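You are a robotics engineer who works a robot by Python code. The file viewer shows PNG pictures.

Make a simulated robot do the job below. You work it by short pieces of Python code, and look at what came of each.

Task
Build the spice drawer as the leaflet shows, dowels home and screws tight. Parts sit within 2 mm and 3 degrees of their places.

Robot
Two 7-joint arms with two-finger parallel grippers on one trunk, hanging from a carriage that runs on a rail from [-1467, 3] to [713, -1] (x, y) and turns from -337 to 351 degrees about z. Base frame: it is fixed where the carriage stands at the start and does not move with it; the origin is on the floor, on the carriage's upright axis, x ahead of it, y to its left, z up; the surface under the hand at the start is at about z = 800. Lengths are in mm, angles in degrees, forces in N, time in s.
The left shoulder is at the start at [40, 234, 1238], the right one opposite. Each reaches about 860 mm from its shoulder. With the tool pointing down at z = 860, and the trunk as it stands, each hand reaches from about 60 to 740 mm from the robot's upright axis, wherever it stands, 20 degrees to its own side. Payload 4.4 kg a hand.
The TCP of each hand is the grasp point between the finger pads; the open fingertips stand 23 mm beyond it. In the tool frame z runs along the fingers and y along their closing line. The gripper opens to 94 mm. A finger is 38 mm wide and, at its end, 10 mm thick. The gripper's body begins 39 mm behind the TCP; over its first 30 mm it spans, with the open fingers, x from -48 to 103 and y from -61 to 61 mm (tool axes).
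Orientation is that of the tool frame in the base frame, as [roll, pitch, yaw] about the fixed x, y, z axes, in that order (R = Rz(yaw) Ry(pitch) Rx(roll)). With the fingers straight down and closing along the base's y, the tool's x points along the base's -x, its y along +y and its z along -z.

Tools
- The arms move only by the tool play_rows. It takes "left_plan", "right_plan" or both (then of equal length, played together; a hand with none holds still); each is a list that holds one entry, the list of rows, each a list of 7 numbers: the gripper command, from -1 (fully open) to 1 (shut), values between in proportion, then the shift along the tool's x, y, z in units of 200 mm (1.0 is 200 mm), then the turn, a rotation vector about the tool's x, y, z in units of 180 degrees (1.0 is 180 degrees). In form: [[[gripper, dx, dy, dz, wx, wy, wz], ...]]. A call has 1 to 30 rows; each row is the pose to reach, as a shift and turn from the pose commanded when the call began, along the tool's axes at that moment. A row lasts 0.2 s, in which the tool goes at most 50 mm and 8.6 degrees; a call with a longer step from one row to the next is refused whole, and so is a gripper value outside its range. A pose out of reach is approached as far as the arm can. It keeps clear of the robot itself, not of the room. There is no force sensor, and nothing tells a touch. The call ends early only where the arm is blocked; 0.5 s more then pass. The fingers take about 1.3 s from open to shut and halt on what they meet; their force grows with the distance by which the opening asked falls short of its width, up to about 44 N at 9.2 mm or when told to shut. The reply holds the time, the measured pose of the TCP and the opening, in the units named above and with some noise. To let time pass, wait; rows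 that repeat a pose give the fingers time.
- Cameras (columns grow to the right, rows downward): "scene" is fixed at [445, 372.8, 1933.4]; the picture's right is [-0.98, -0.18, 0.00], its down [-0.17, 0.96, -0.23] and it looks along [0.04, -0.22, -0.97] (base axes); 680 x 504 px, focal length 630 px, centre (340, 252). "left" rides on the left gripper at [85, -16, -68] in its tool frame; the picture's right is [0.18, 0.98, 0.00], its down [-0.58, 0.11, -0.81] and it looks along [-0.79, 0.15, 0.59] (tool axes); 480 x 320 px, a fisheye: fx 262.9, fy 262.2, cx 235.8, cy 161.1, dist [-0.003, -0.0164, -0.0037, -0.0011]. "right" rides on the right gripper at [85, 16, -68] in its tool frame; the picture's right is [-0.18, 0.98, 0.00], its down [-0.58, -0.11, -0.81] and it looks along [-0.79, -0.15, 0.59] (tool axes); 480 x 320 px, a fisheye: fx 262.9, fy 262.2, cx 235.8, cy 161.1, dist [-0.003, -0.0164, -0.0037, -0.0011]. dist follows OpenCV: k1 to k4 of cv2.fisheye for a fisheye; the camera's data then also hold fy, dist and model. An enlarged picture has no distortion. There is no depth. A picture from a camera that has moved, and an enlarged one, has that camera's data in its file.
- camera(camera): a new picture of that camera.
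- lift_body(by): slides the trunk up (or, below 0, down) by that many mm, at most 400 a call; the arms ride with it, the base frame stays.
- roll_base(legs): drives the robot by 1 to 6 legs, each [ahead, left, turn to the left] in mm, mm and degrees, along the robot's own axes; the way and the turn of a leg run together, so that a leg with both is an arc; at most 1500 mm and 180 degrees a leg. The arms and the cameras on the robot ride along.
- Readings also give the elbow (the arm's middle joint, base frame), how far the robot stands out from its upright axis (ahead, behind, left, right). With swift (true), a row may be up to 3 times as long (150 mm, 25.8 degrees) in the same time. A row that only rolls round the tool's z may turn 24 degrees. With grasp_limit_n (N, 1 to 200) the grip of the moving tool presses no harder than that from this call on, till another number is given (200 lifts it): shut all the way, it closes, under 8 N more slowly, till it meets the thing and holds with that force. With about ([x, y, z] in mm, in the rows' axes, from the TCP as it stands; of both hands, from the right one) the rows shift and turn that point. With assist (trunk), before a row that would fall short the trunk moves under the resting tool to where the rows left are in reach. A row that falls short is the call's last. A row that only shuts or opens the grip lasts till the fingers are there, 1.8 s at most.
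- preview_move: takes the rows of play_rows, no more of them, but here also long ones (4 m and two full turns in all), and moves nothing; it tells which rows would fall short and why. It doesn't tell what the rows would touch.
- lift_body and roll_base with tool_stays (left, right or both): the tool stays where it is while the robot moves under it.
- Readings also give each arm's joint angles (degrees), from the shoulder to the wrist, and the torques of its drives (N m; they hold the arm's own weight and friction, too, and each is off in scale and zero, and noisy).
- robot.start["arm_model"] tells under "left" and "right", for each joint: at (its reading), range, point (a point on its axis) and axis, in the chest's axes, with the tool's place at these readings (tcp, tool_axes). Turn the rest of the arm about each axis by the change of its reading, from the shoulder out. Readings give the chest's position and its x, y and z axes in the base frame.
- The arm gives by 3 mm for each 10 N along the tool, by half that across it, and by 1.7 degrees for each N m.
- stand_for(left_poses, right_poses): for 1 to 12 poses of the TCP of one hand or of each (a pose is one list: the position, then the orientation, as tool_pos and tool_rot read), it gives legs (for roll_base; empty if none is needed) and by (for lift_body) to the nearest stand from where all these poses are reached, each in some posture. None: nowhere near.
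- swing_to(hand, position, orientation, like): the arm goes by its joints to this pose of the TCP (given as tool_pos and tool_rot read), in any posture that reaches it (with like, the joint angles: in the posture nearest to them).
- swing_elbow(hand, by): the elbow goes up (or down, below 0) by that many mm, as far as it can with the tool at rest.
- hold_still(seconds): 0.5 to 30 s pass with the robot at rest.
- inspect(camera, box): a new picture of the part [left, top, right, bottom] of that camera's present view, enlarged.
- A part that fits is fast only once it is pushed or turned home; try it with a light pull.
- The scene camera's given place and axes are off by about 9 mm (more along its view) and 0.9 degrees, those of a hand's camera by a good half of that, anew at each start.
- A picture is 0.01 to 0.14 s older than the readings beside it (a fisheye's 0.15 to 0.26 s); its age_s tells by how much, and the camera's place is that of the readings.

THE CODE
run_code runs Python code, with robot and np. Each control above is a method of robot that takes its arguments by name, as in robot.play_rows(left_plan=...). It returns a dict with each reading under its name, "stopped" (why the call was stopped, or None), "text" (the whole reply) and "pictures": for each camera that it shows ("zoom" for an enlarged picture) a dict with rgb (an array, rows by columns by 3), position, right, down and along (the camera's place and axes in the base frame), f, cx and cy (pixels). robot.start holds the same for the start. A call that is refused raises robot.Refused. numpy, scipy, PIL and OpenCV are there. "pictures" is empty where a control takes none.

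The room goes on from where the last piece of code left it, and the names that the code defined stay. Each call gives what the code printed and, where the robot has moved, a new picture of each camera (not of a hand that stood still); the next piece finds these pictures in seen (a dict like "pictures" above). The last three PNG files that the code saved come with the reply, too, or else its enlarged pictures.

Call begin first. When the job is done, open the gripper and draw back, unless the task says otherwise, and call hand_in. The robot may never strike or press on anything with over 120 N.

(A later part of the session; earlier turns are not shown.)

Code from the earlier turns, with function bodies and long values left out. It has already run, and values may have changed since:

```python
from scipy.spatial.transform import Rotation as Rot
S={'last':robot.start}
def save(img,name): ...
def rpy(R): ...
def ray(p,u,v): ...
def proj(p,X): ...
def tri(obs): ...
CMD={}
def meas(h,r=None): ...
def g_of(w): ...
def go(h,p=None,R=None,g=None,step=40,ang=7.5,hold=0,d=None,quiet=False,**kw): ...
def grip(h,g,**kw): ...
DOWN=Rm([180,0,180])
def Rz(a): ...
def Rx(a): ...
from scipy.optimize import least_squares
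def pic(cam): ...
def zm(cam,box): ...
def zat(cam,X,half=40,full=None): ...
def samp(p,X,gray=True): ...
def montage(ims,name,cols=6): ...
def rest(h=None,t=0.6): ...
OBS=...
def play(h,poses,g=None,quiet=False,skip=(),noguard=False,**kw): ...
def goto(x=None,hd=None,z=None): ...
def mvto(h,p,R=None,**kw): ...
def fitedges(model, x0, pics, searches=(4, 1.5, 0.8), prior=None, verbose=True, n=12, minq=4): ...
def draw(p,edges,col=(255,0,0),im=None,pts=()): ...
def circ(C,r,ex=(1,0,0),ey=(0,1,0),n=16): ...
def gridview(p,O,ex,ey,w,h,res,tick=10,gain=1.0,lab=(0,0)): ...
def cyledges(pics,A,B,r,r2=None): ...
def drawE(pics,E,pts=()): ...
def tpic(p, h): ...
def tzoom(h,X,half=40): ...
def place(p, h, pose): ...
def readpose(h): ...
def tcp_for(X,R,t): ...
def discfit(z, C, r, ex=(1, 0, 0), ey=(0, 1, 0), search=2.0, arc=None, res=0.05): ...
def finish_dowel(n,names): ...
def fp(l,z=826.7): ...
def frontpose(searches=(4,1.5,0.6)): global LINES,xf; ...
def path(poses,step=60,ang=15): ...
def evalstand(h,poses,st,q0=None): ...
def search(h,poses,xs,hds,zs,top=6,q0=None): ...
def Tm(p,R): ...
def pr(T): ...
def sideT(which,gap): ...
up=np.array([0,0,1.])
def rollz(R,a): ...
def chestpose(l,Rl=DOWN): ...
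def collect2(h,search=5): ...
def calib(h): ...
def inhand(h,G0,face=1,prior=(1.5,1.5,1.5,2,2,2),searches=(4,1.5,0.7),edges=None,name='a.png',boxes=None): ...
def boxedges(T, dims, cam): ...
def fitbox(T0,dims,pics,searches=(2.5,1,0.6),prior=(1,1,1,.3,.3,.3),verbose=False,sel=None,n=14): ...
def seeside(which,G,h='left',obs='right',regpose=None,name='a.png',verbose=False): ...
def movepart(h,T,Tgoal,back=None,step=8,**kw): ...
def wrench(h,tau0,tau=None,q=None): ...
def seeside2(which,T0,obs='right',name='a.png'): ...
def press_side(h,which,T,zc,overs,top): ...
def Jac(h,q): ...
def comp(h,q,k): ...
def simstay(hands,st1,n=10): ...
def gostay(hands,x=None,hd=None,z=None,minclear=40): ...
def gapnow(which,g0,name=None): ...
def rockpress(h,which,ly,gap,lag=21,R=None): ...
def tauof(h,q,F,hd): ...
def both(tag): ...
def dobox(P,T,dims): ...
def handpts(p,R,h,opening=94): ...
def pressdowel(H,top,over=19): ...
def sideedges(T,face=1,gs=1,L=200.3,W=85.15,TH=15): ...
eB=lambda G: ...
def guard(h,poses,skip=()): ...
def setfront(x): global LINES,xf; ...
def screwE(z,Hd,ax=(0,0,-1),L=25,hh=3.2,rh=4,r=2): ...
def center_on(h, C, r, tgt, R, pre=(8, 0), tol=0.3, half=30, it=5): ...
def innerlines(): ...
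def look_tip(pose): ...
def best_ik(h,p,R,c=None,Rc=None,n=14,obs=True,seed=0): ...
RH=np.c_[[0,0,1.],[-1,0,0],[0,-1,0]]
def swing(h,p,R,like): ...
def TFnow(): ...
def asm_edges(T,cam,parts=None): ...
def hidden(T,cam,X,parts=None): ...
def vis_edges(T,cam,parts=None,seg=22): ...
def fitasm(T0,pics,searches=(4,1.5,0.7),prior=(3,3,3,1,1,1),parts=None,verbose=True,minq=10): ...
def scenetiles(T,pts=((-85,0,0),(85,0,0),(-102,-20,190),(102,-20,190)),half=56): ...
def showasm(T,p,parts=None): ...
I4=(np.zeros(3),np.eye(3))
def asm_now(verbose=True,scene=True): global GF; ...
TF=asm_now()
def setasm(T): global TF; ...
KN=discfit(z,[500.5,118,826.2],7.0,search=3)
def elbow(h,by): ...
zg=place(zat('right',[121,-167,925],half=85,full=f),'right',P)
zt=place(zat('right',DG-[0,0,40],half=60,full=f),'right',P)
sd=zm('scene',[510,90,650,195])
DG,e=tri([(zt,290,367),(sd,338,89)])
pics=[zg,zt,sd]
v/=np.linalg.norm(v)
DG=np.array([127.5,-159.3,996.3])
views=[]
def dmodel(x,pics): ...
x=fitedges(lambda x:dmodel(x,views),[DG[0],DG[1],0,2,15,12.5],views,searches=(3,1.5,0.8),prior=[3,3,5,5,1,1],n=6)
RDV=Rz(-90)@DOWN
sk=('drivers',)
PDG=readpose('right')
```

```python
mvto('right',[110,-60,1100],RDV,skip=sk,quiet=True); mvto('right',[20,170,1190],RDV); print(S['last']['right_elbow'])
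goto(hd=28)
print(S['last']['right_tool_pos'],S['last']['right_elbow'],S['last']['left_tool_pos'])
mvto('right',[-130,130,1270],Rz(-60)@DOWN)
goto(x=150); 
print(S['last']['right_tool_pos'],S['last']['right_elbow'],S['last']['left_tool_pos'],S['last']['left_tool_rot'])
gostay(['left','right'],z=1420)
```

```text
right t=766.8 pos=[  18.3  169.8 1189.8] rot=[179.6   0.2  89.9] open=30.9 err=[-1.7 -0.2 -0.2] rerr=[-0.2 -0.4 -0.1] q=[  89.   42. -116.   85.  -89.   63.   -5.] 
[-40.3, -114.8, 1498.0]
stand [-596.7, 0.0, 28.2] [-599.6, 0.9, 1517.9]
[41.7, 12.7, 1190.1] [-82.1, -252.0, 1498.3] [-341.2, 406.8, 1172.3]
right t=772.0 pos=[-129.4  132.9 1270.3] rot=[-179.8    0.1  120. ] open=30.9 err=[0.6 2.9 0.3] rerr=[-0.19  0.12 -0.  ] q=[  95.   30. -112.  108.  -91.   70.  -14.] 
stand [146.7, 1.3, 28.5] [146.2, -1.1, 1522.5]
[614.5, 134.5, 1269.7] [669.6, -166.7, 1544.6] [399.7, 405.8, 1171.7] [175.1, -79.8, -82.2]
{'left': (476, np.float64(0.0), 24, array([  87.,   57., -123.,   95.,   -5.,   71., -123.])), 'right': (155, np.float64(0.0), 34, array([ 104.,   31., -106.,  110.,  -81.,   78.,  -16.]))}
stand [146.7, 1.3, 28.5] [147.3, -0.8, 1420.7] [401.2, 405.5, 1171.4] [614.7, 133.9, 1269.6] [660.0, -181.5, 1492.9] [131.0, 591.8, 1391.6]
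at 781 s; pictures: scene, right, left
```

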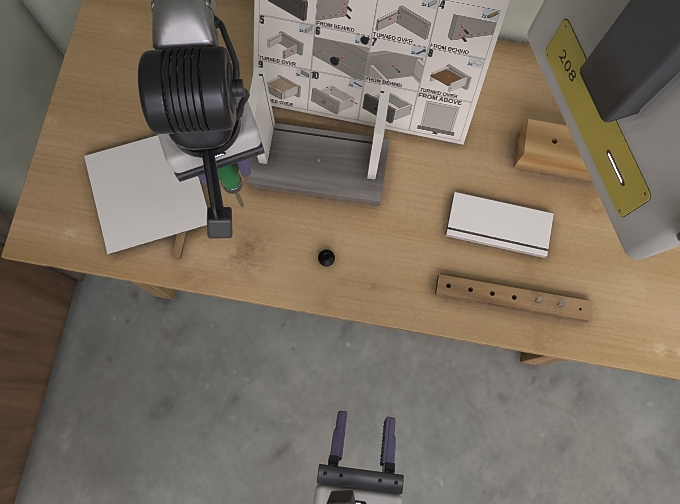

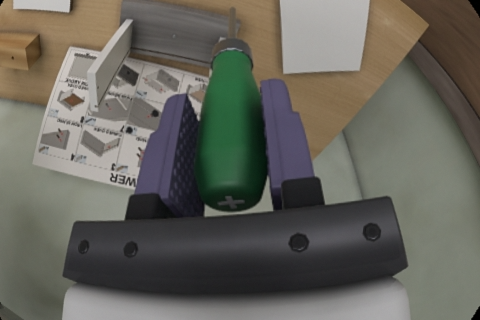

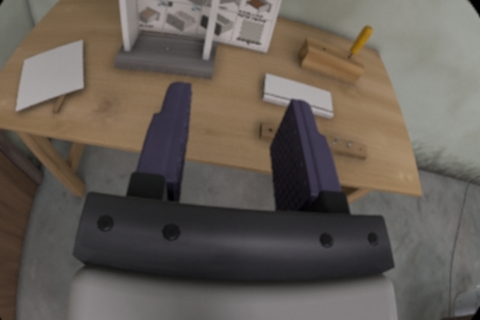

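```python
Rh0=Rx(10)@RH
mvto('left',[440,345,985],Rh0,g=g_of(60))
TV=[]; ims=[]
mvto('right',[520,220,1200],Rz(-60)@DOWN,quiet=True)
for yaw in (0,45,-45,-90,-180):
    R=Rz(yaw)@DOWN
    if yaw==-45: mvto('right',None,Rz(0)@DOWN,quiet=True)
    mvto('right',[450,262,1165],R,quiet=True); rest(t=0.8)
    PR_=readpose('right'); PL_=readpose('left'); X=PR_[0]+PR_[1]@[0,0,168]
    z=place(zat('left',X,half=20),'left',PL_); TV.append((PR_,z)); ims.append(draw(z,[],pts=[PR_[0]+PR_[1]@[0,0,170]])[::-1,::-1][::-1,::-1])
zt=tpic(tzoom('right',[0,0,168],16),'right')
montage(ims+[zt['rgb']],'a.png',cols=3); print(S['last']['right_joint angles'])
```

```text
left t=782.2 pos=[439.1 345.2 985.5] rot=[-179.4  -79.9  -90.7] open=59.8 err=[-0.9  0.2  0.5] rerr=[ 0.1  -0.11 -0.11] q=[  64.   34. -120.   67.   -3.   73. -139.] 
[91.4, 3.4, -106.8, 103.4, -92.6, 73.6, 129.0]
at 799 s; pictures: scene, right, left, a.png
```

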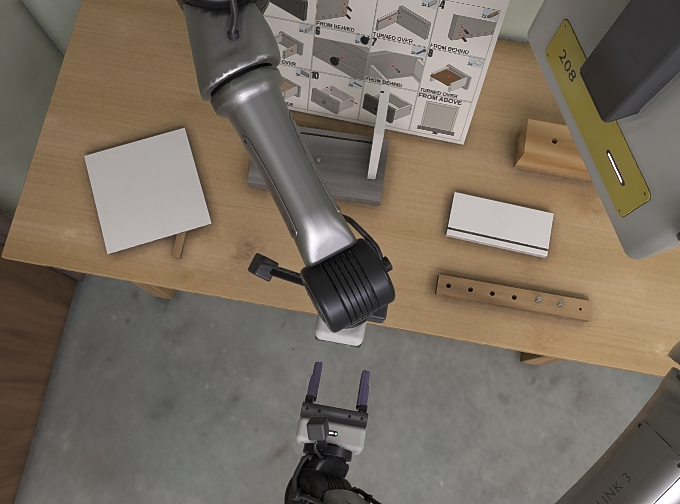

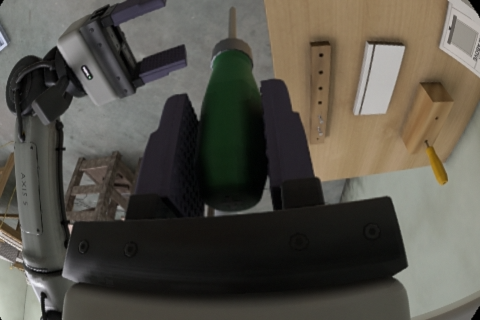

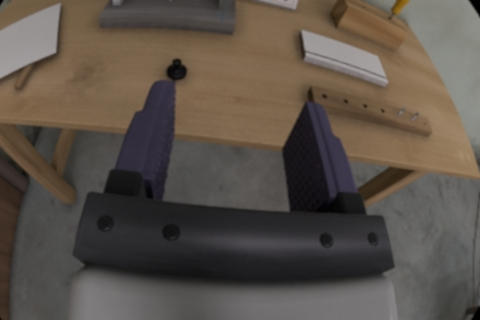

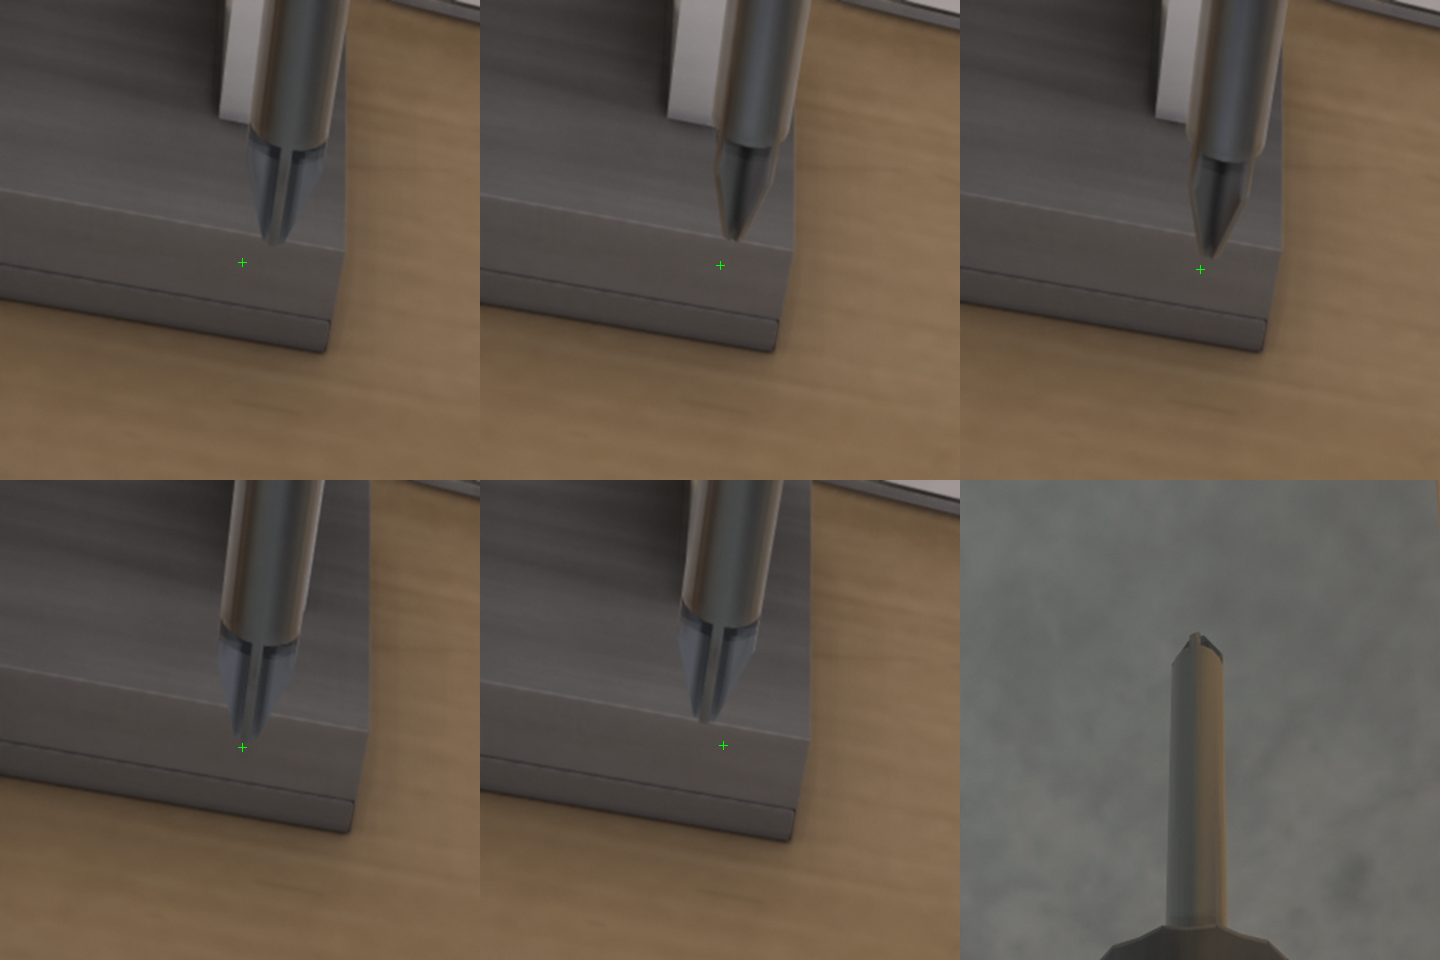

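```python
uv=[(274,242),(254,238),(250,255),(245,259),(225,240)]
def resd(t):
    out=[]
    for (PR_,z),(u,v) in zip(TV,uv): out.append(np.cross(ray(z,u,v),PR_[0]+PR_[1]@t-z['position'])/0.6)
    out.append(np.cross(ray(zt,236,154),t-zt['position'])/0.25); return np.concatenate(out)
so=least_squares(resd,[0,0,168.]); DT=so.x; print('driver tip',DT,so.fun.reshape(-1,3))
mvto('right',[600,260,1260],Rz(-180)@DOWN,quiet=True); mvto('right',[760,250,1260],Rz(-90)@DOWN,quiet=True); rest()
zk=zat('scene',KN,half=30); Ks=discfit(zk,KN,7.0); Kc=discfit(zk,[KN[0],KN[1],805],16.0); print('knob',Ks,Kc,KN)
zk2=dict(zk); zk2['rgb']=np.clip(zk['rgb']*2.5,0,255).astype(np.uint8); save(draw(zk2,circ(Ks,7,n=32)+circ(Kc,16,n=32)),'a.png')
yaw=rpy(TF[:3,:3])[2]; Rh=Rz(yaw)@Rx(10)@RH; ph=TF[:3,3]+Rz(yaw)@[-102.65,0.5,73.3]
mvto('left',ph+Rz(yaw)@[0,150,40],Rh,g=g_of(45),quiet=True); mvto('left',ph+Rz(yaw)@[0,60,5],Rh,step=25,quiet=True); rest(); CMD['left']=readpose('left')
go('left',ph+Rz(yaw)@[0,20,0],Rh,step=15,quiet=True,skip=('sideB',)); rest(t=0.5); CMD['left']=readpose('left'); go('left',ph,Rh,step=10,skip=('sideB',)); rest(t=0.5)
grip('left',1.0,skip=('sideB',)); rest()
TF=fitasm(TF,scenetiles(TF),prior=(3,3,.2,.1,.1,1))
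GF=np.linalg.inv(Tm(*readpose('left')))@TF
OBS.pop('sideA');OBS.pop('sideB')
TF=asm_now()
```

```text
driver tip [  2.02  -0.34 168.23] [[ 0.27 -0.19  0.27]
 [-0.54  0.38 -0.53]
 [ 0.56  1.06 -1.64]
 [ 0.46  0.27 -0.41]
 [ 0.29 -0.23  0.34]
 [-0.5  -1.14 -0.27]]
knob [500.9 118.7 826.2] [500.9  118.25 805.  ] [500.  118.7 826.2]
left t=811.2 pos=[446.1 -63.8 898. ] rot=[176.9 -79.9 -85.6] open=44.6 err=[ 0.64 -1.4  -2.46] rerr=[ 0.07  0.55 -0.4 ] q=[  42.   -2. -116.   63.   -2.   36. -140.] 
left t=812.8 pos=[446.4 -63.6 897.9] rot=[179.4 -79.9 -87.9] open=14.7 err=[ 0.94 -1.2  -2.56] rerr=[ 0.1   0.11 -0.23] q=[  42.   -2. -116.   63.   -2.   36. -140.] 
asm fit [ 0.89  0.14  0.04  0.03  0.04 -0.02] n 277 inl 263 sd [0.05 0.07 0.15 0.02 0.02 0.02]
asm [548.98 -59.64 827.2 ] [0.11 0.02 1.72]
at 813 s; pictures: scene, right, left, a.png
```

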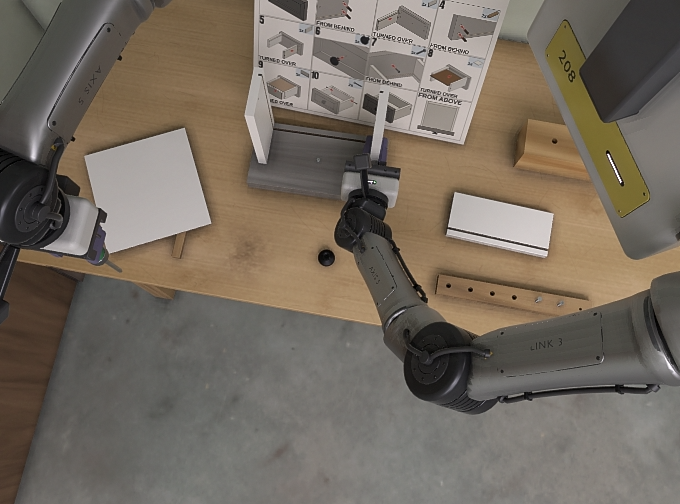

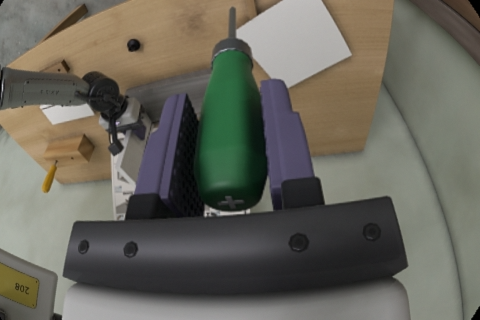

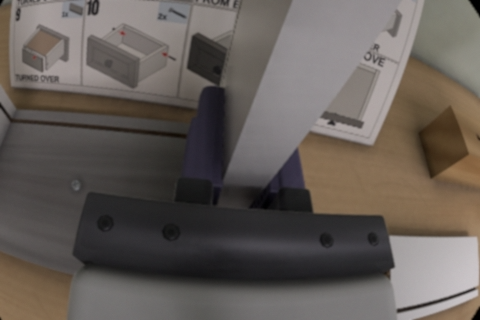

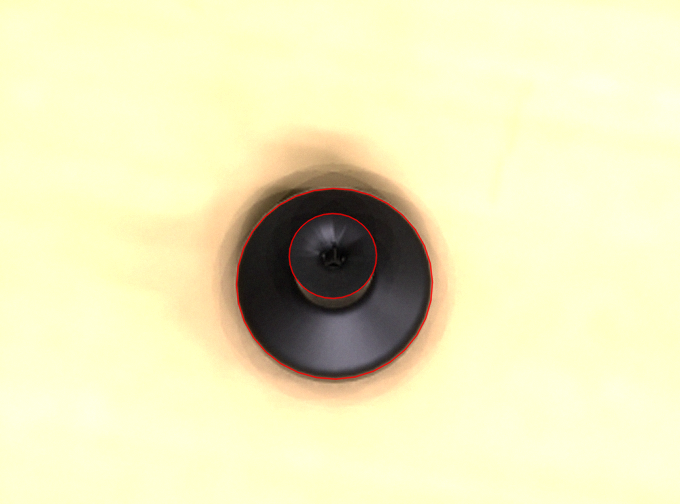

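```python
tL0=S['last']['left_joint torques']
p,R=CMD['left']; go('left',p+[0,0,34],Rot.from_rotvec(np.radians([0,-1.0,0])).as_matrix()@R,step=6,quiet=True); rest(); TF=asm_now()
K=np.array([500.9,118.7]); YK=0.0
movepart('left',TF,Tm([530,0,863],Rz(1)),step=20); TF=asm_now()
movepart('left',TF,Tm([K[0],K[1],862],Rz(YK)),step=15); TF=asm_now()
def screwhead(T,hgt=3.1,name='a.png'):
    # the knob screw's head from the scene camera and the left camera, in the assembly's frame
    C=T[:3,3]+T[:3,:3]@[0,0,hgt]
    zs=zat('scene',C,half=16); Cs=discfit(zs,C,3.2,search=2.5)
    zl=place(tzoom('left',GF[:3,3]+GF[:3,:3]@[0,0,hgt],16),'left',I4); Cl=discfit(zl,GF[:3,3]+GF[:3,:3]@[0,0,hgt],3.2,ex=GF[:3,0],ey=GF[:3,1],search=5)
    M=T@np.linalg.inv(GF); zl=place(zl,'left',pr(M)); Cl=M[:3,:3]@Cl+M[:3,3]
    X,e=tri([(zs,*proj(zs,Cs)),(zl,*proj(zl,Cl))]); loc=T[:3,:3].T@(X-T[:3,3])
    if name: montage([draw(zs,circ(X,3.2)),draw(zl,circ(X,3.2))],name)
    print('head',X,'local',loc,'vs knob',X[:2]-K); return X,loc
X,loc=screwhead(TF)
movepart('left',TF,Tm([K[0]-loc[0],K[1]-loc[1],854],Rz(YK)),step=4); TF=asm_now(); X,loc=screwhead(TF)
```

```text
asm [549.71 -58.94 864.58] [-0.12 -0.39  1.72]
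asm [529.78  -0.29 863.77] [-0.21  0.05  1.36]
asm [500.96 119.16 860.11] [ 0.36 -0.08 -0.09]
head [501.25 119.08 863.03] local [ 0.3  -0.05  2.91] vs knob [0.35 0.38]
asm [500.98 117.3  854.88] [-0.23 -0.24 -0.05]
head [501.16 117.27 858.01] local [ 0.19 -0.04  3.13] vs knob [ 0.26 -1.43]
at 823 s; pictures: scene, left, a.png
```

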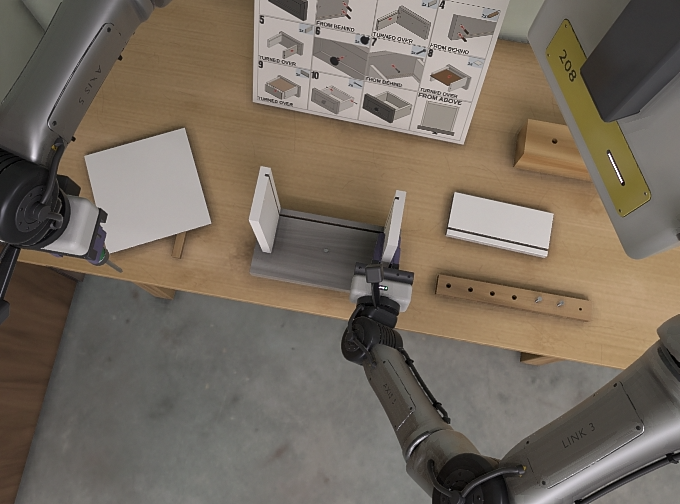

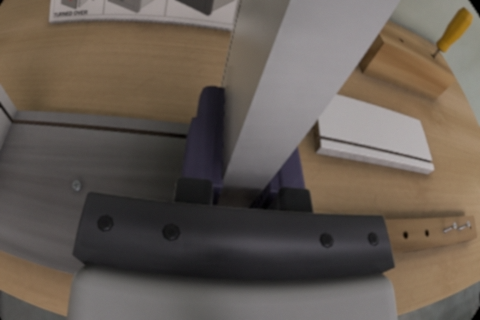

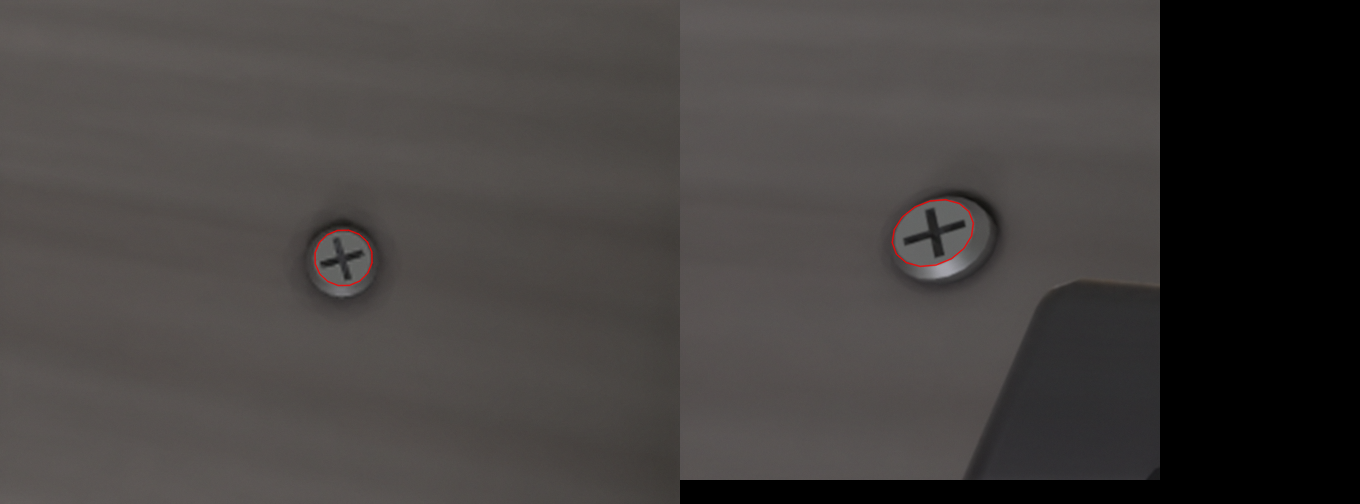

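```python
hg=3.1
def kstep(z,gain=1.0,extra=(0,0)):
    global TF,X,loc,hg
    go('left',d=np.r_[(K-X[:2])*gain+np.array(extra),z-TF[2,3]],step=2,quiet=True); rest(t=0.6); TF=asm_now(); hg=max(3.1,853.6-TF[2,3]); X,loc=screwhead(TF,hg)
kstep(853)
for k in range(3):
    if np.linalg.norm(X[:2]-K)<0.45: break
    kstep(852.3+(k%2)*0.8)
kstep(848.5)
```

```text
asm [500.86 119.51 853.25] [-0.22 -0.23 -0.05]
head [501.14 119.45 856.19] local [ 0.29 -0.07  2.94] vs knob [0.24 0.75]
asm [500.86 119.21 851.47] [-0.23 -0.23 -0.05]
head [501.07 119.67 854.73] local [0.22 0.45 3.26] vs knob [0.17 0.97]
asm [500.24 118.33 853.69] [-0.22 -0.23 -0.05]
head [500.98 118.61 856.33] local [0.75 0.27 2.64] vs knob [ 0.08 -0.09]
asm [500.41 118.08 848.32] [-0.23 -0.24 -0.05]
head [500.76 118.01 854.81] local [ 0.37 -0.1   6.48] vs knob [-0.14 -0.69]
at 828 s; pictures: scene, left, a.png
```

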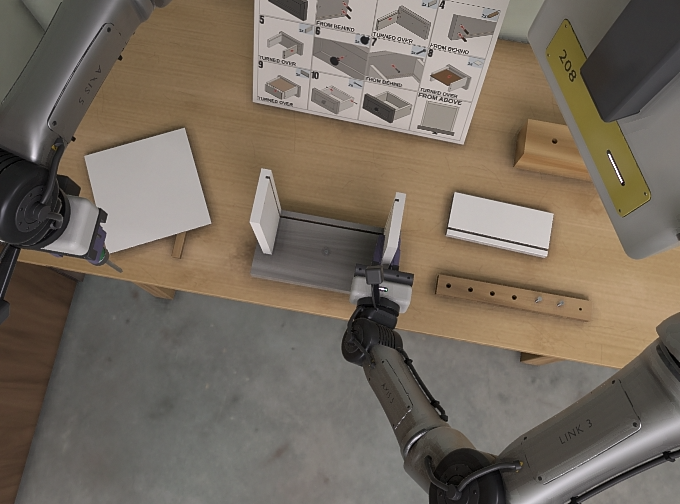

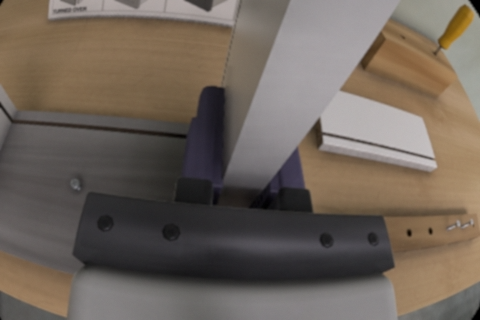

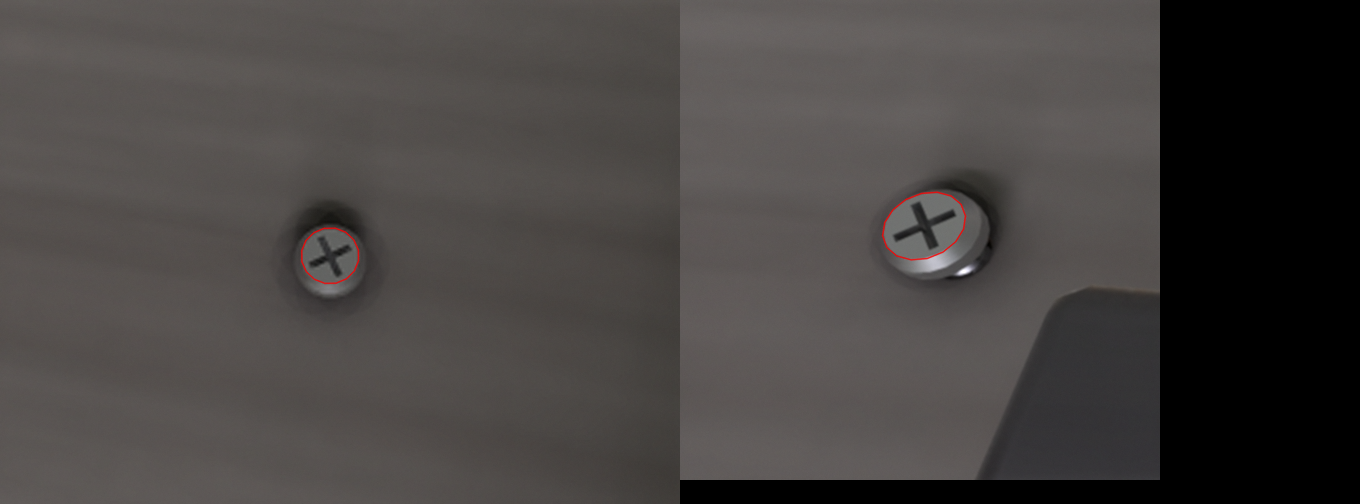

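```python
def kstep(z,gain=1.0,extra=(0,0)):
    global TF,X,loc,hg
    go('left',d=np.r_[(K-(X[:2]+TF[:2,3])/2)*gain+np.array(extra),z-TF[2,3]],step=2,quiet=True); rest(t=0.6); TF=asm_now(); hg=max(3.1,854.6-TF[2,3]); X,loc=screwhead(TF,hg)
for k in range(6):
    kstep(846.3+(k%2)*1.2,0.8)
    if np.linalg.norm((X[:2]+TF[:2,3])/2-K)<0.35: break
tL=S['last']['left_joint torques']; zc=CMD['left'][0][2]-TF[2,3]
go('left',d=[0,0,843.0+zc-CMD['left'][0][2]],step=1,quiet=True); rest(t=0.6); TF=asm_now(); X,loc=screwhead(TF,854.6-TF[2,3]); print(wrench('left',tL)[:2])
```

```text
asm [500.68 119.45 846.01] [-0.23 -0.35 -0.07]
head [500.38 120.51 854.32] local [-0.25  1.02  8.32] vs knob [-0.52  1.81]
asm [501.14 118.09 846.89] [-0.18 -0.24 -0.02]
head [502.21 116.96 854.52] local [ 1.1  -1.15  7.62] vs knob [ 1.31 -1.74]
asm [500.19 118.66 846.28] [-0.2  -0.25 -0.03]
head [500.69 117.62 854.46] local [ 0.54 -1.07  8.17] vs knob [-0.21 -1.08]
asm [501.23 119.68 847.69] [-0.21 -0.26 -0.04]
head [502.3  120.6  854.34] local [1.1  0.9  6.65] vs knob [1.4 1.9]
asm [500.49 117.97 846.85] [-0.2  -0.27 -0.02]
head [501.1  117.93 854.45] local [ 0.64 -0.07  7.59] vs knob [ 0.2  -0.77]
asm [499.48 118.73 847.25] [-0.21 -0.24 -0.03]
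head [498.78 118.68 854.27] local [-0.66 -0.07  7.02] vs knob [-2.12 -0.02]
asm [501.03 117.86 844.47] [-0.13 -1.15 -0.28]
head [500.46 118.34 852.81] local [-0.41  0.46  8.35] vs knob [-0.44 -0.36]
(array([ 2.88,  0.66, -8.95]), array([-0.24,  0.67, -0.18]))
at 837 s; pictures: scene, left, a.png
```

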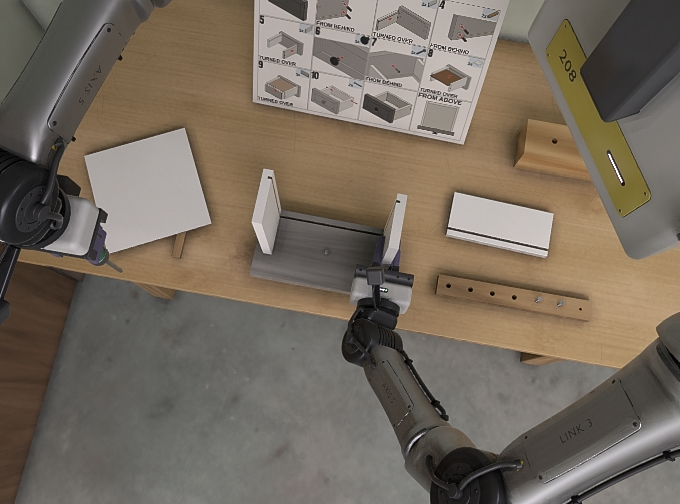

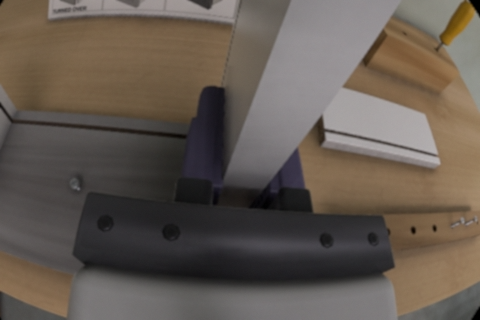

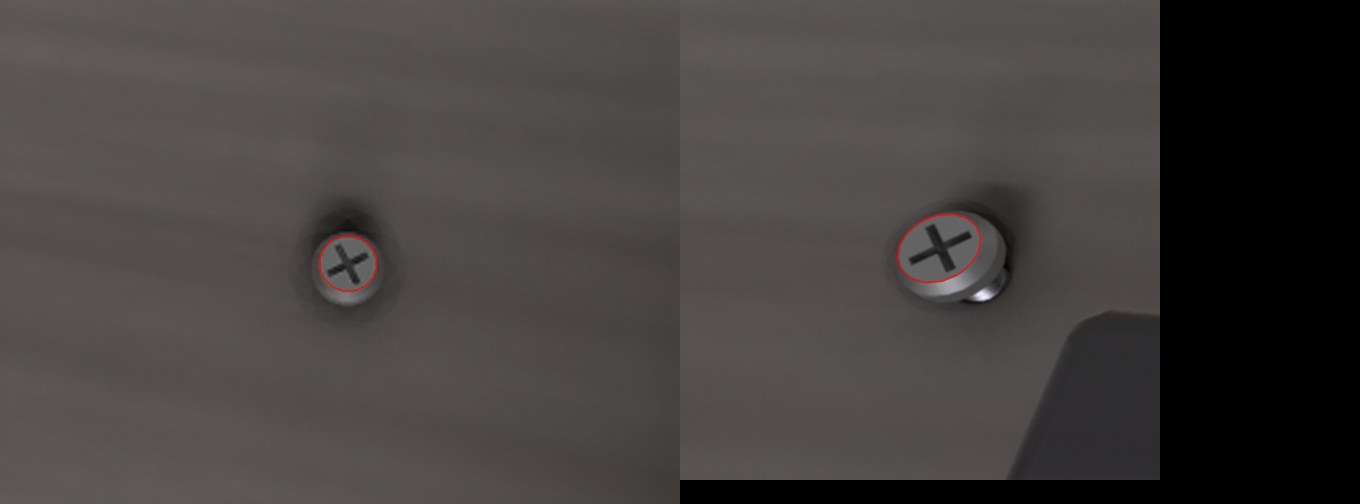

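```python
p,R=CMD['left']; go('left',p+[0,0,0.3],Rot.from_rotvec(np.radians([0.1,1.0,0.2])).as_matrix()@R,quiet=True); rest(t=0.7); TF=asm_now(); X,loc=screwhead(TF,8.3); print(wrench('left',tL)[:2])
def crossang(p,C,ex,ey,r0=1.0,r1=2.3):
    a=np.radians(np.arange(0,360,2)); r=np.linspace(r0,r1,8)
    G=np.array(C)+r[:,None,None]*(np.cos(a)[None,:,None]*np.array(ex)+np.sin(a)[None,:,None]*np.array(ey))
    s=samp(p,G).mean(0); c=-(s*np.exp(4j*a)).sum(); return np.degrees(np.angle(c))/4,abs(c)/len(a)
print('cross',crossang(zat('scene',X,half=16),X,(1,0,0),(0,1,0)))
setasm(TF)
mvto('right',[620,170,1260],Rz(-45)@DOWN,quiet=True)
mvto('right',tcp_for(X+[0,0,215],Rz(0)@DOWN,DT),Rz(0)@DOWN); print(S['last']['right_elbow'])
```

```text
asm [501.45 117.83 844.06] [-0.05 -0.73 -0.32]
head [500.92 118.31 852.41] local [-0.42  0.47  8.36] vs knob [ 0.02 -0.39]
(array([ 0.85,  0.22, -9.68]), array([0.24, 0.77, 0.25]))
cross (np.float64(36.71082535597558), np.float64(14.106859874931585))
right t=842.4 pos=[ 503.   117.7 1234.6] rot=[ 180.    -0.1 -179.8] open=30.9 err=[ 0.05 -0.95 -1.04] rerr=[-0.   0.1  0.2] q=[ 94.  29. -99. 127. -91.  82. -54.] 
[667.2, -160.0, 1442.2]
at 842 s; pictures: scene, right, left, a.png
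```

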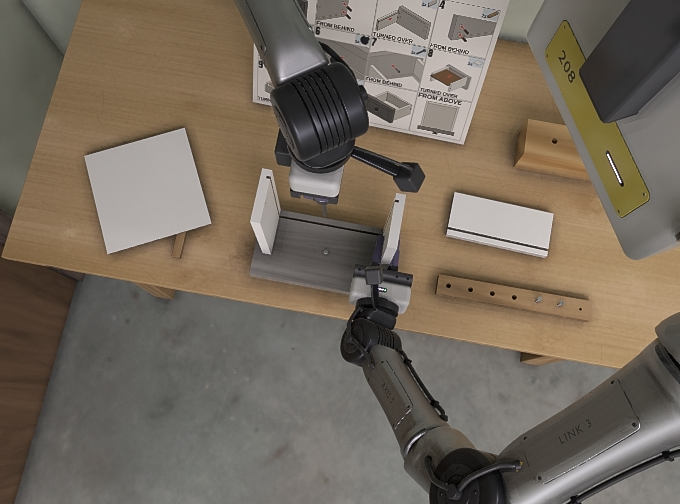

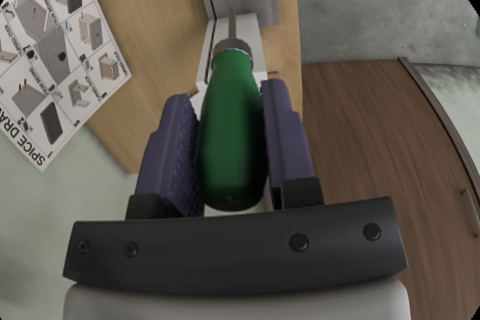

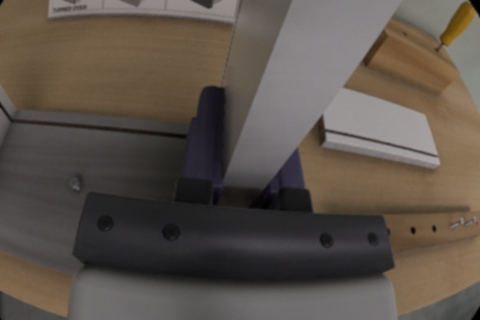

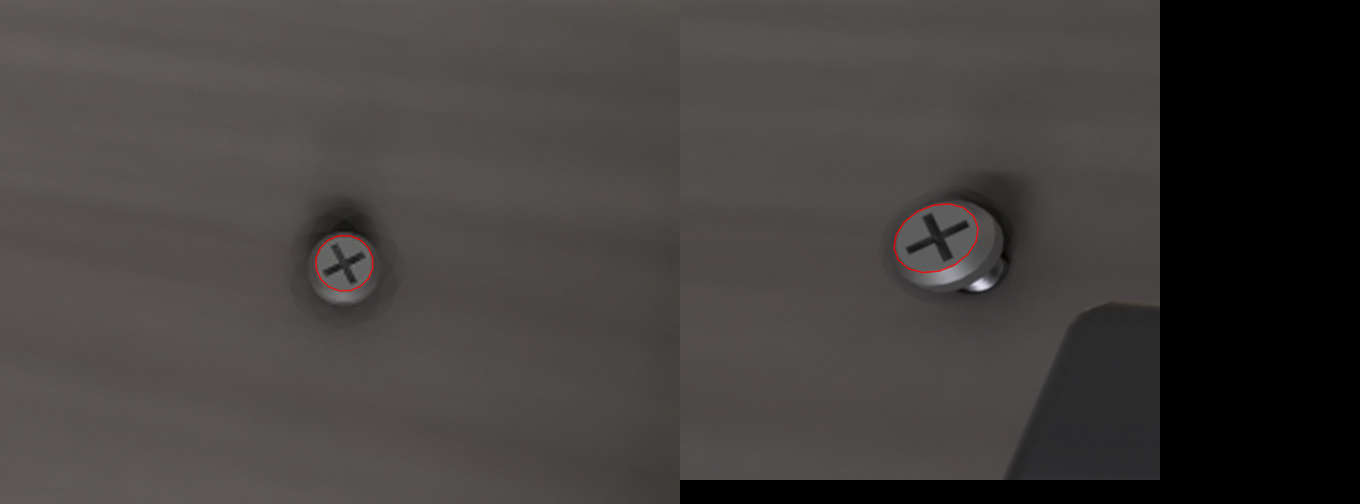

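```python
YW=36.7; RW=Rz(YW)@DOWN
mvto('right',tcp_for(X+[0,0,215],RW,DT),RW,quiet=True)
mvto('right',tcp_for(X+[0,0,20],RW,DT),RW,step=25); rest()
def head_from_right(X,h='right',name=None):
    P=readpose(h); z=place(tzoom(h,P[1].T@(X-P[0]),14),h,P); C=discfit(z,X,3.2,search=3.0,arc=None)
    tip=P[0]+P[1]@DT; return tip-C,draw(z,circ(C,3.2),pts=[tip]),z,C
def monitor(hg=8):
    zl=place(tzoom('left',GF[:3,3]+GF[:3,:3]@[0,0,hg+3],16),'left',I4); return zl
e,im,z,C=head_from_right(X); print(e); ims=[im]
for k in range(4):
    go('right',d=[-e[0],-e[1],(6+k%2*1.5)-e[2]],step=6,quiet=True); rest(t=0.6); e,im,z,C=head_from_right(X); print(e)
    if np.linalg.norm(e[:2])<0.5: break
montage(ims+[im,monitor()['rgb']],'a.png'); print(S['last']['right_joint angles'],S['last']['right_joint torques'])
```

```text
right t=846.3 pos=[ 501.8  119.8 1040.7] rot=[ 180.    -0.2 -143. ] open=30.9 err=[-0.54  0.01  0.06] rerr=[-0.12  0.16  0.3 ] q=[  76.   25. -113.  115. -115.   71.  -92.] 
[-1.51 -0.43 20.36]
[0.22 0.46 5.81]
[0.14 0.37 7.19]
[74.3, 24.9, -113.2, 113.1, -116.1, 69.6, -92.4] [16.88, 0.12, 6.16, 1.97, -0.22, 0.04, -0.02]
at 850 s; pictures: scene, right, a.png
```

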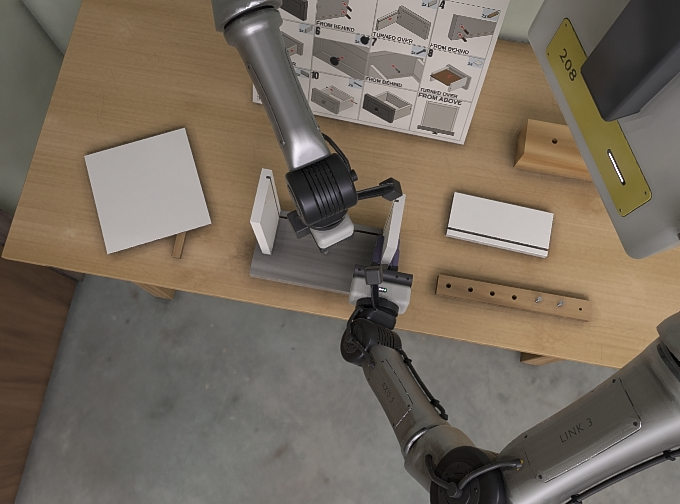

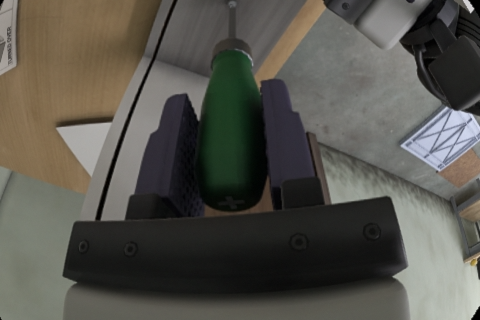

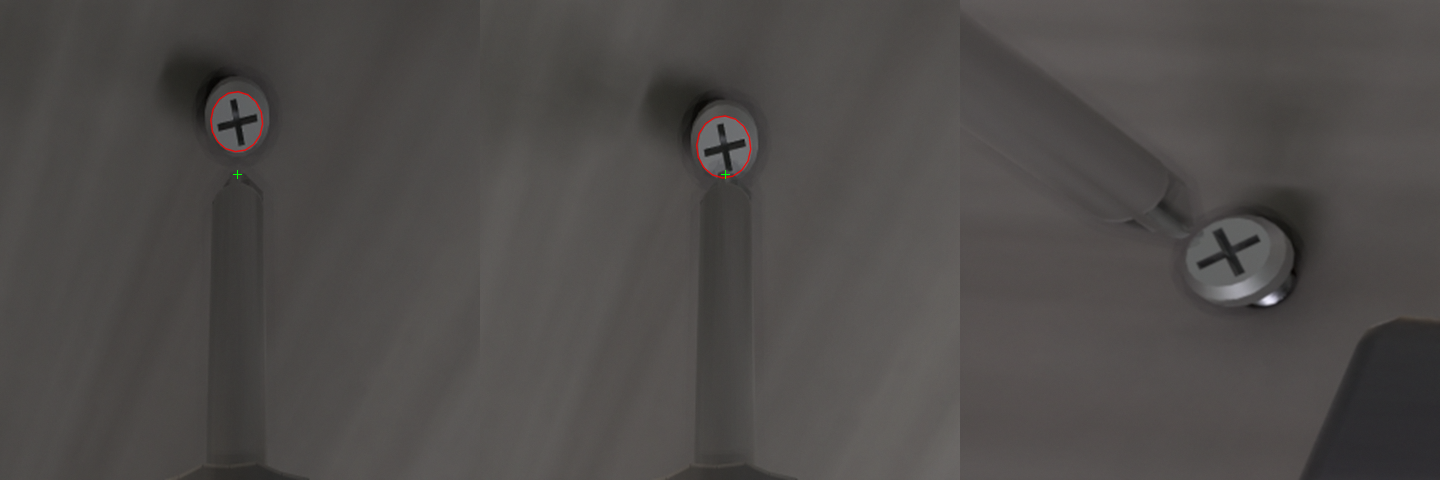

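```python
tR=S['last']['right_joint torques']; sk=('sideA','sideB')
go('right',d=[-e[0],-e[1],-2.0-e[2]],step=2,quiet=True,skip=sk); rest(t=0.6)
def st(tag=''):
    p,R=meas('right'); w=wrench('right',tR); tip=p+R@DT
    print(tag,'tip',tip-np.r_[K,852.4],'lag',p-CMD['right'][0],'yaw',round((rpy(R)[2])%360-180,1),'yawerr',round(np.degrees(Rot.from_matrix(R@CMD['right'][1].T).as_rotvec()[2]),1),'F',w[0],'t7',S['last']['right_joint torques'][6],'q7',S['last']['right_joint angles'][6])
def views():
    return [monitor()['rgb'][120:360,120:360],tzoom('right',DT,14)['rgb'][40:280,120:360]]
st(); ims=views()
go('right',d=[0,0,-5],step=2,quiet=True,skip=sk); rest(t=0.6); st(); ims+=views()
def turn(h,deg,dz=0,step=12,tip=None,**kw):
    # roll about the driver's own axis (through the grip and the tip); positive tightens
    p0,R0=CMD[h]; tip=DT if tip is None else tip; n=int(np.ceil(abs(deg)/step)); ps=[]; T0=p0+R0@tip
    for k in range(1,n+1):
        R=R0@Rz(deg*k/n); ps.append((T0+R0[:,2]*dz*k/n-R@tip,R))
    return play(h,ps,quiet=True,**kw)
turn('right',90,step=8,skip=sk); rest(t=0.6); st(); ims+=views()
montage(ims,'a.png')
```

```text
tip [ 1.52  0.06 -2.42] lag [ 0.81  1.21 -0.58] yaw 37.0 yawerr 0.3 F [-1.03 -0.4   0.98] t7 -0.04 q7 -92.6
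 tip [ 2.15  0.32 -1.83] lag [0.91 0.71 5.02] yaw 37.0 yawerr 0.3 F [-0.71 -0.14 -9.15] t7 -0.06 q7 -92.6
 tip [-0.07  1.14 -3.72] lag [-1.06  1.71  3.12] yaw -52.9 yawerr 0.4 F [ -1.73  -2.51 -10.02] t7 -0.04 q7 -9.3
at 856 s; pictures: scene, right, a.png
```

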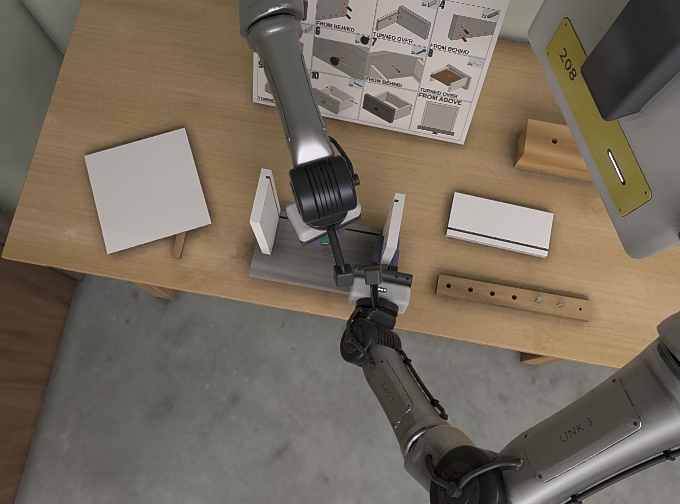

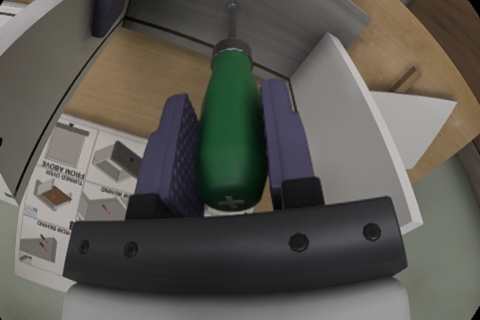

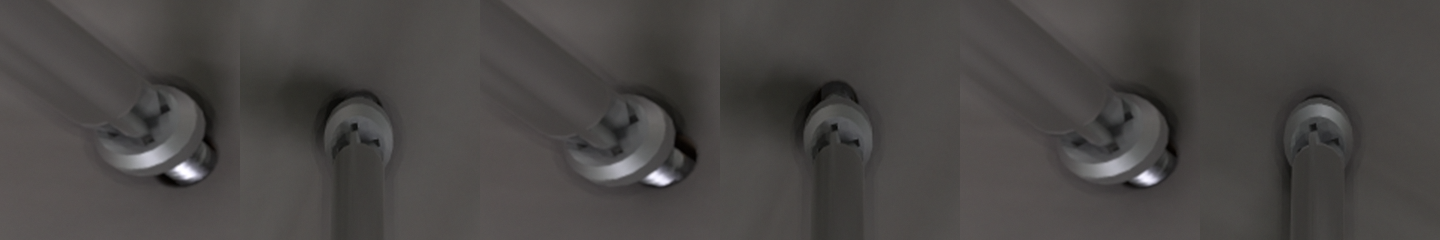

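```python
def views(g=2.0):
    return [np.clip(monitor()['rgb'][110:350,110:350]*g,0,255).astype(np.uint8),np.clip(tzoom('right',DT,14)['rgb'][40:280,120:360]*g,0,255).astype(np.uint8)]
ims=views()
for d_ in (45,-45,-30,75):
    turn('right',d_,step=8,skip=sk); rest(t=0.6); st(d_); ims+=views()
montage(ims[0::2]+ims[1::2],'a.png',cols=5)
```

```text
45 tip [ 0.95  0.82 -2.12] lag [0.28 0.94 4.72] yaw -98.1 yawerr 0.2 F [-2.44 -5.1  -7.27] t7 -0.03 q7 31.3
-45 tip [ 1.73  0.11 -2.82] lag [1.14 0.61 4.02] yaw -53.3 yawerr 0.0 F [-1.82 -2.06 -8.29] t7 -0.08 q7 -9.3
-30 tip [-0.1  -0.35 -2.31] lag [-0.47  0.08  4.52] yaw -23.6 yawerr -0.3 F [-0.59 -0.48 -8.1 ] t7 -0.07 q7 -37.1
75 tip [ 1.26  0.69 -4.23] lag [0.38 1.44 2.62] yaw -98.2 yawerr 0.1 F [-3.69 -7.1  -6.27] t7 -0.06 q7 31.6
at 866 s; pictures: scene, right, a.png
```

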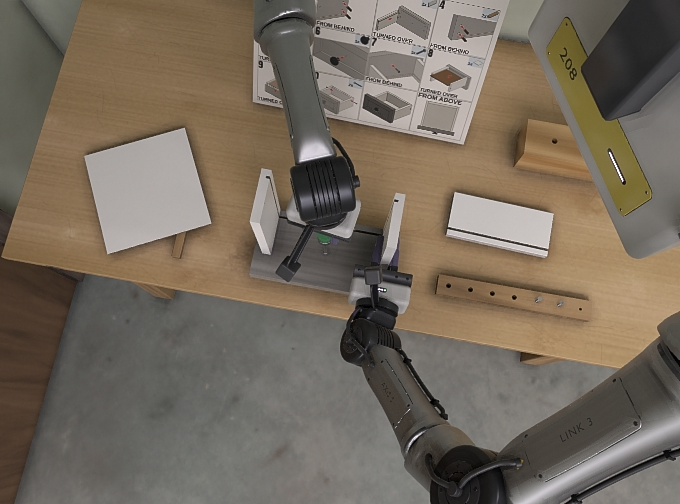

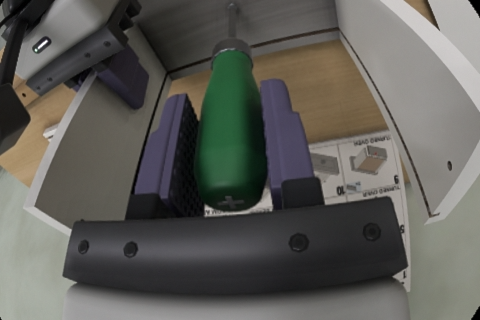

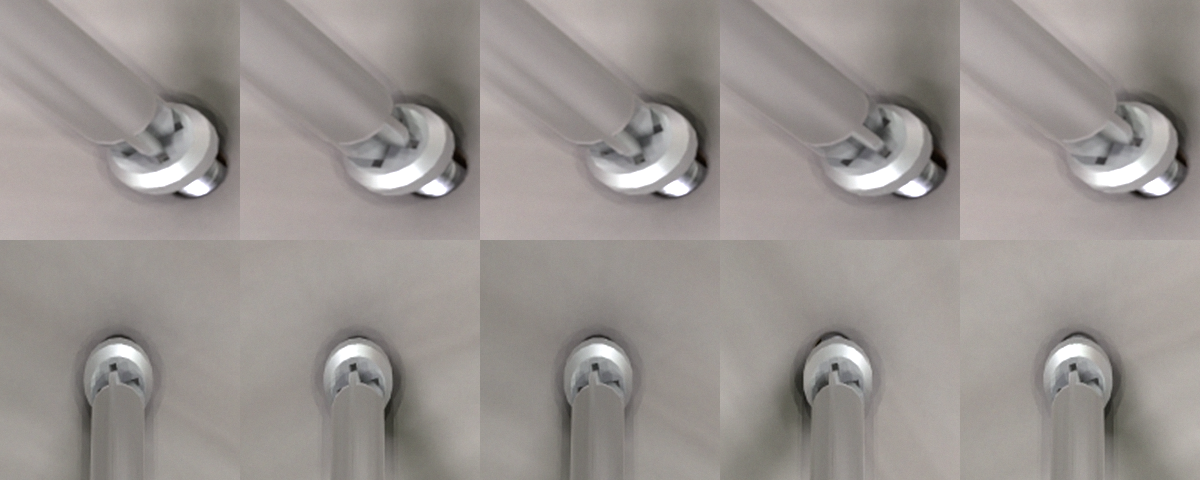

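```python
turn('right',135,step=8,skip=sk); rest(t=0.6); st()
go('right',d=[0,0,22],step=4,quiet=True,skip=sk); rest(t=0.6); st('up')
def headlocal(hg0):
    # head height along the hole's axis from the left camera alone
    zl=place(tzoom('left',GF[:3,3]+GF[:3,:3]@[0,0,hg0],16),'left',I4); Cl=discfit(zl,GF[:3,3]+GF[:3,:3]@[0,0,hg0],3.2,ex=GF[:3,0],ey=GF[:3,1],search=4)
    o=GF[:3,:3].T@(zl['position']-GF[:3,3]); d=GF[:3,:3].T@(Cl-zl['position']); t=-(o[:2]@d[:2])/(d[:2]@d[:2]); P=o+t*d
    ang=crossang(zl,Cl,GF[:3,0],GF[:3,1]); return P,ang[0],draw(zl,circ(Cl,3.2,GF[:3,0],GF[:3,1]))
X,loc=screwhead(TF,8.0); print(headlocal(8)[:2])
```

```text
tip [ 1.66 -0.25 -3.23] lag [0.01 0.17 3.62] yaw 127.1 yawerr 0.4 F [-9.3  -9.29 -7.31] t7 -0.06 q7 151.1
up tip [ 0.31 -1.62 14.29] lag [-1.39 -0.13 -0.88] yaw 126.7 yawerr -0.0 F [ -9.74 -10.83   1.14] t7 -0.06 q7 152.6
head [502.12 117.92 850.9 ] local [0.76 0.09 6.84] vs knob [ 1.22 -0.78]
(array([0.05, 0.08, 8.09]), np.float64(41.78284966196685))
at 872 s; pictures: scene, right, a.png
```

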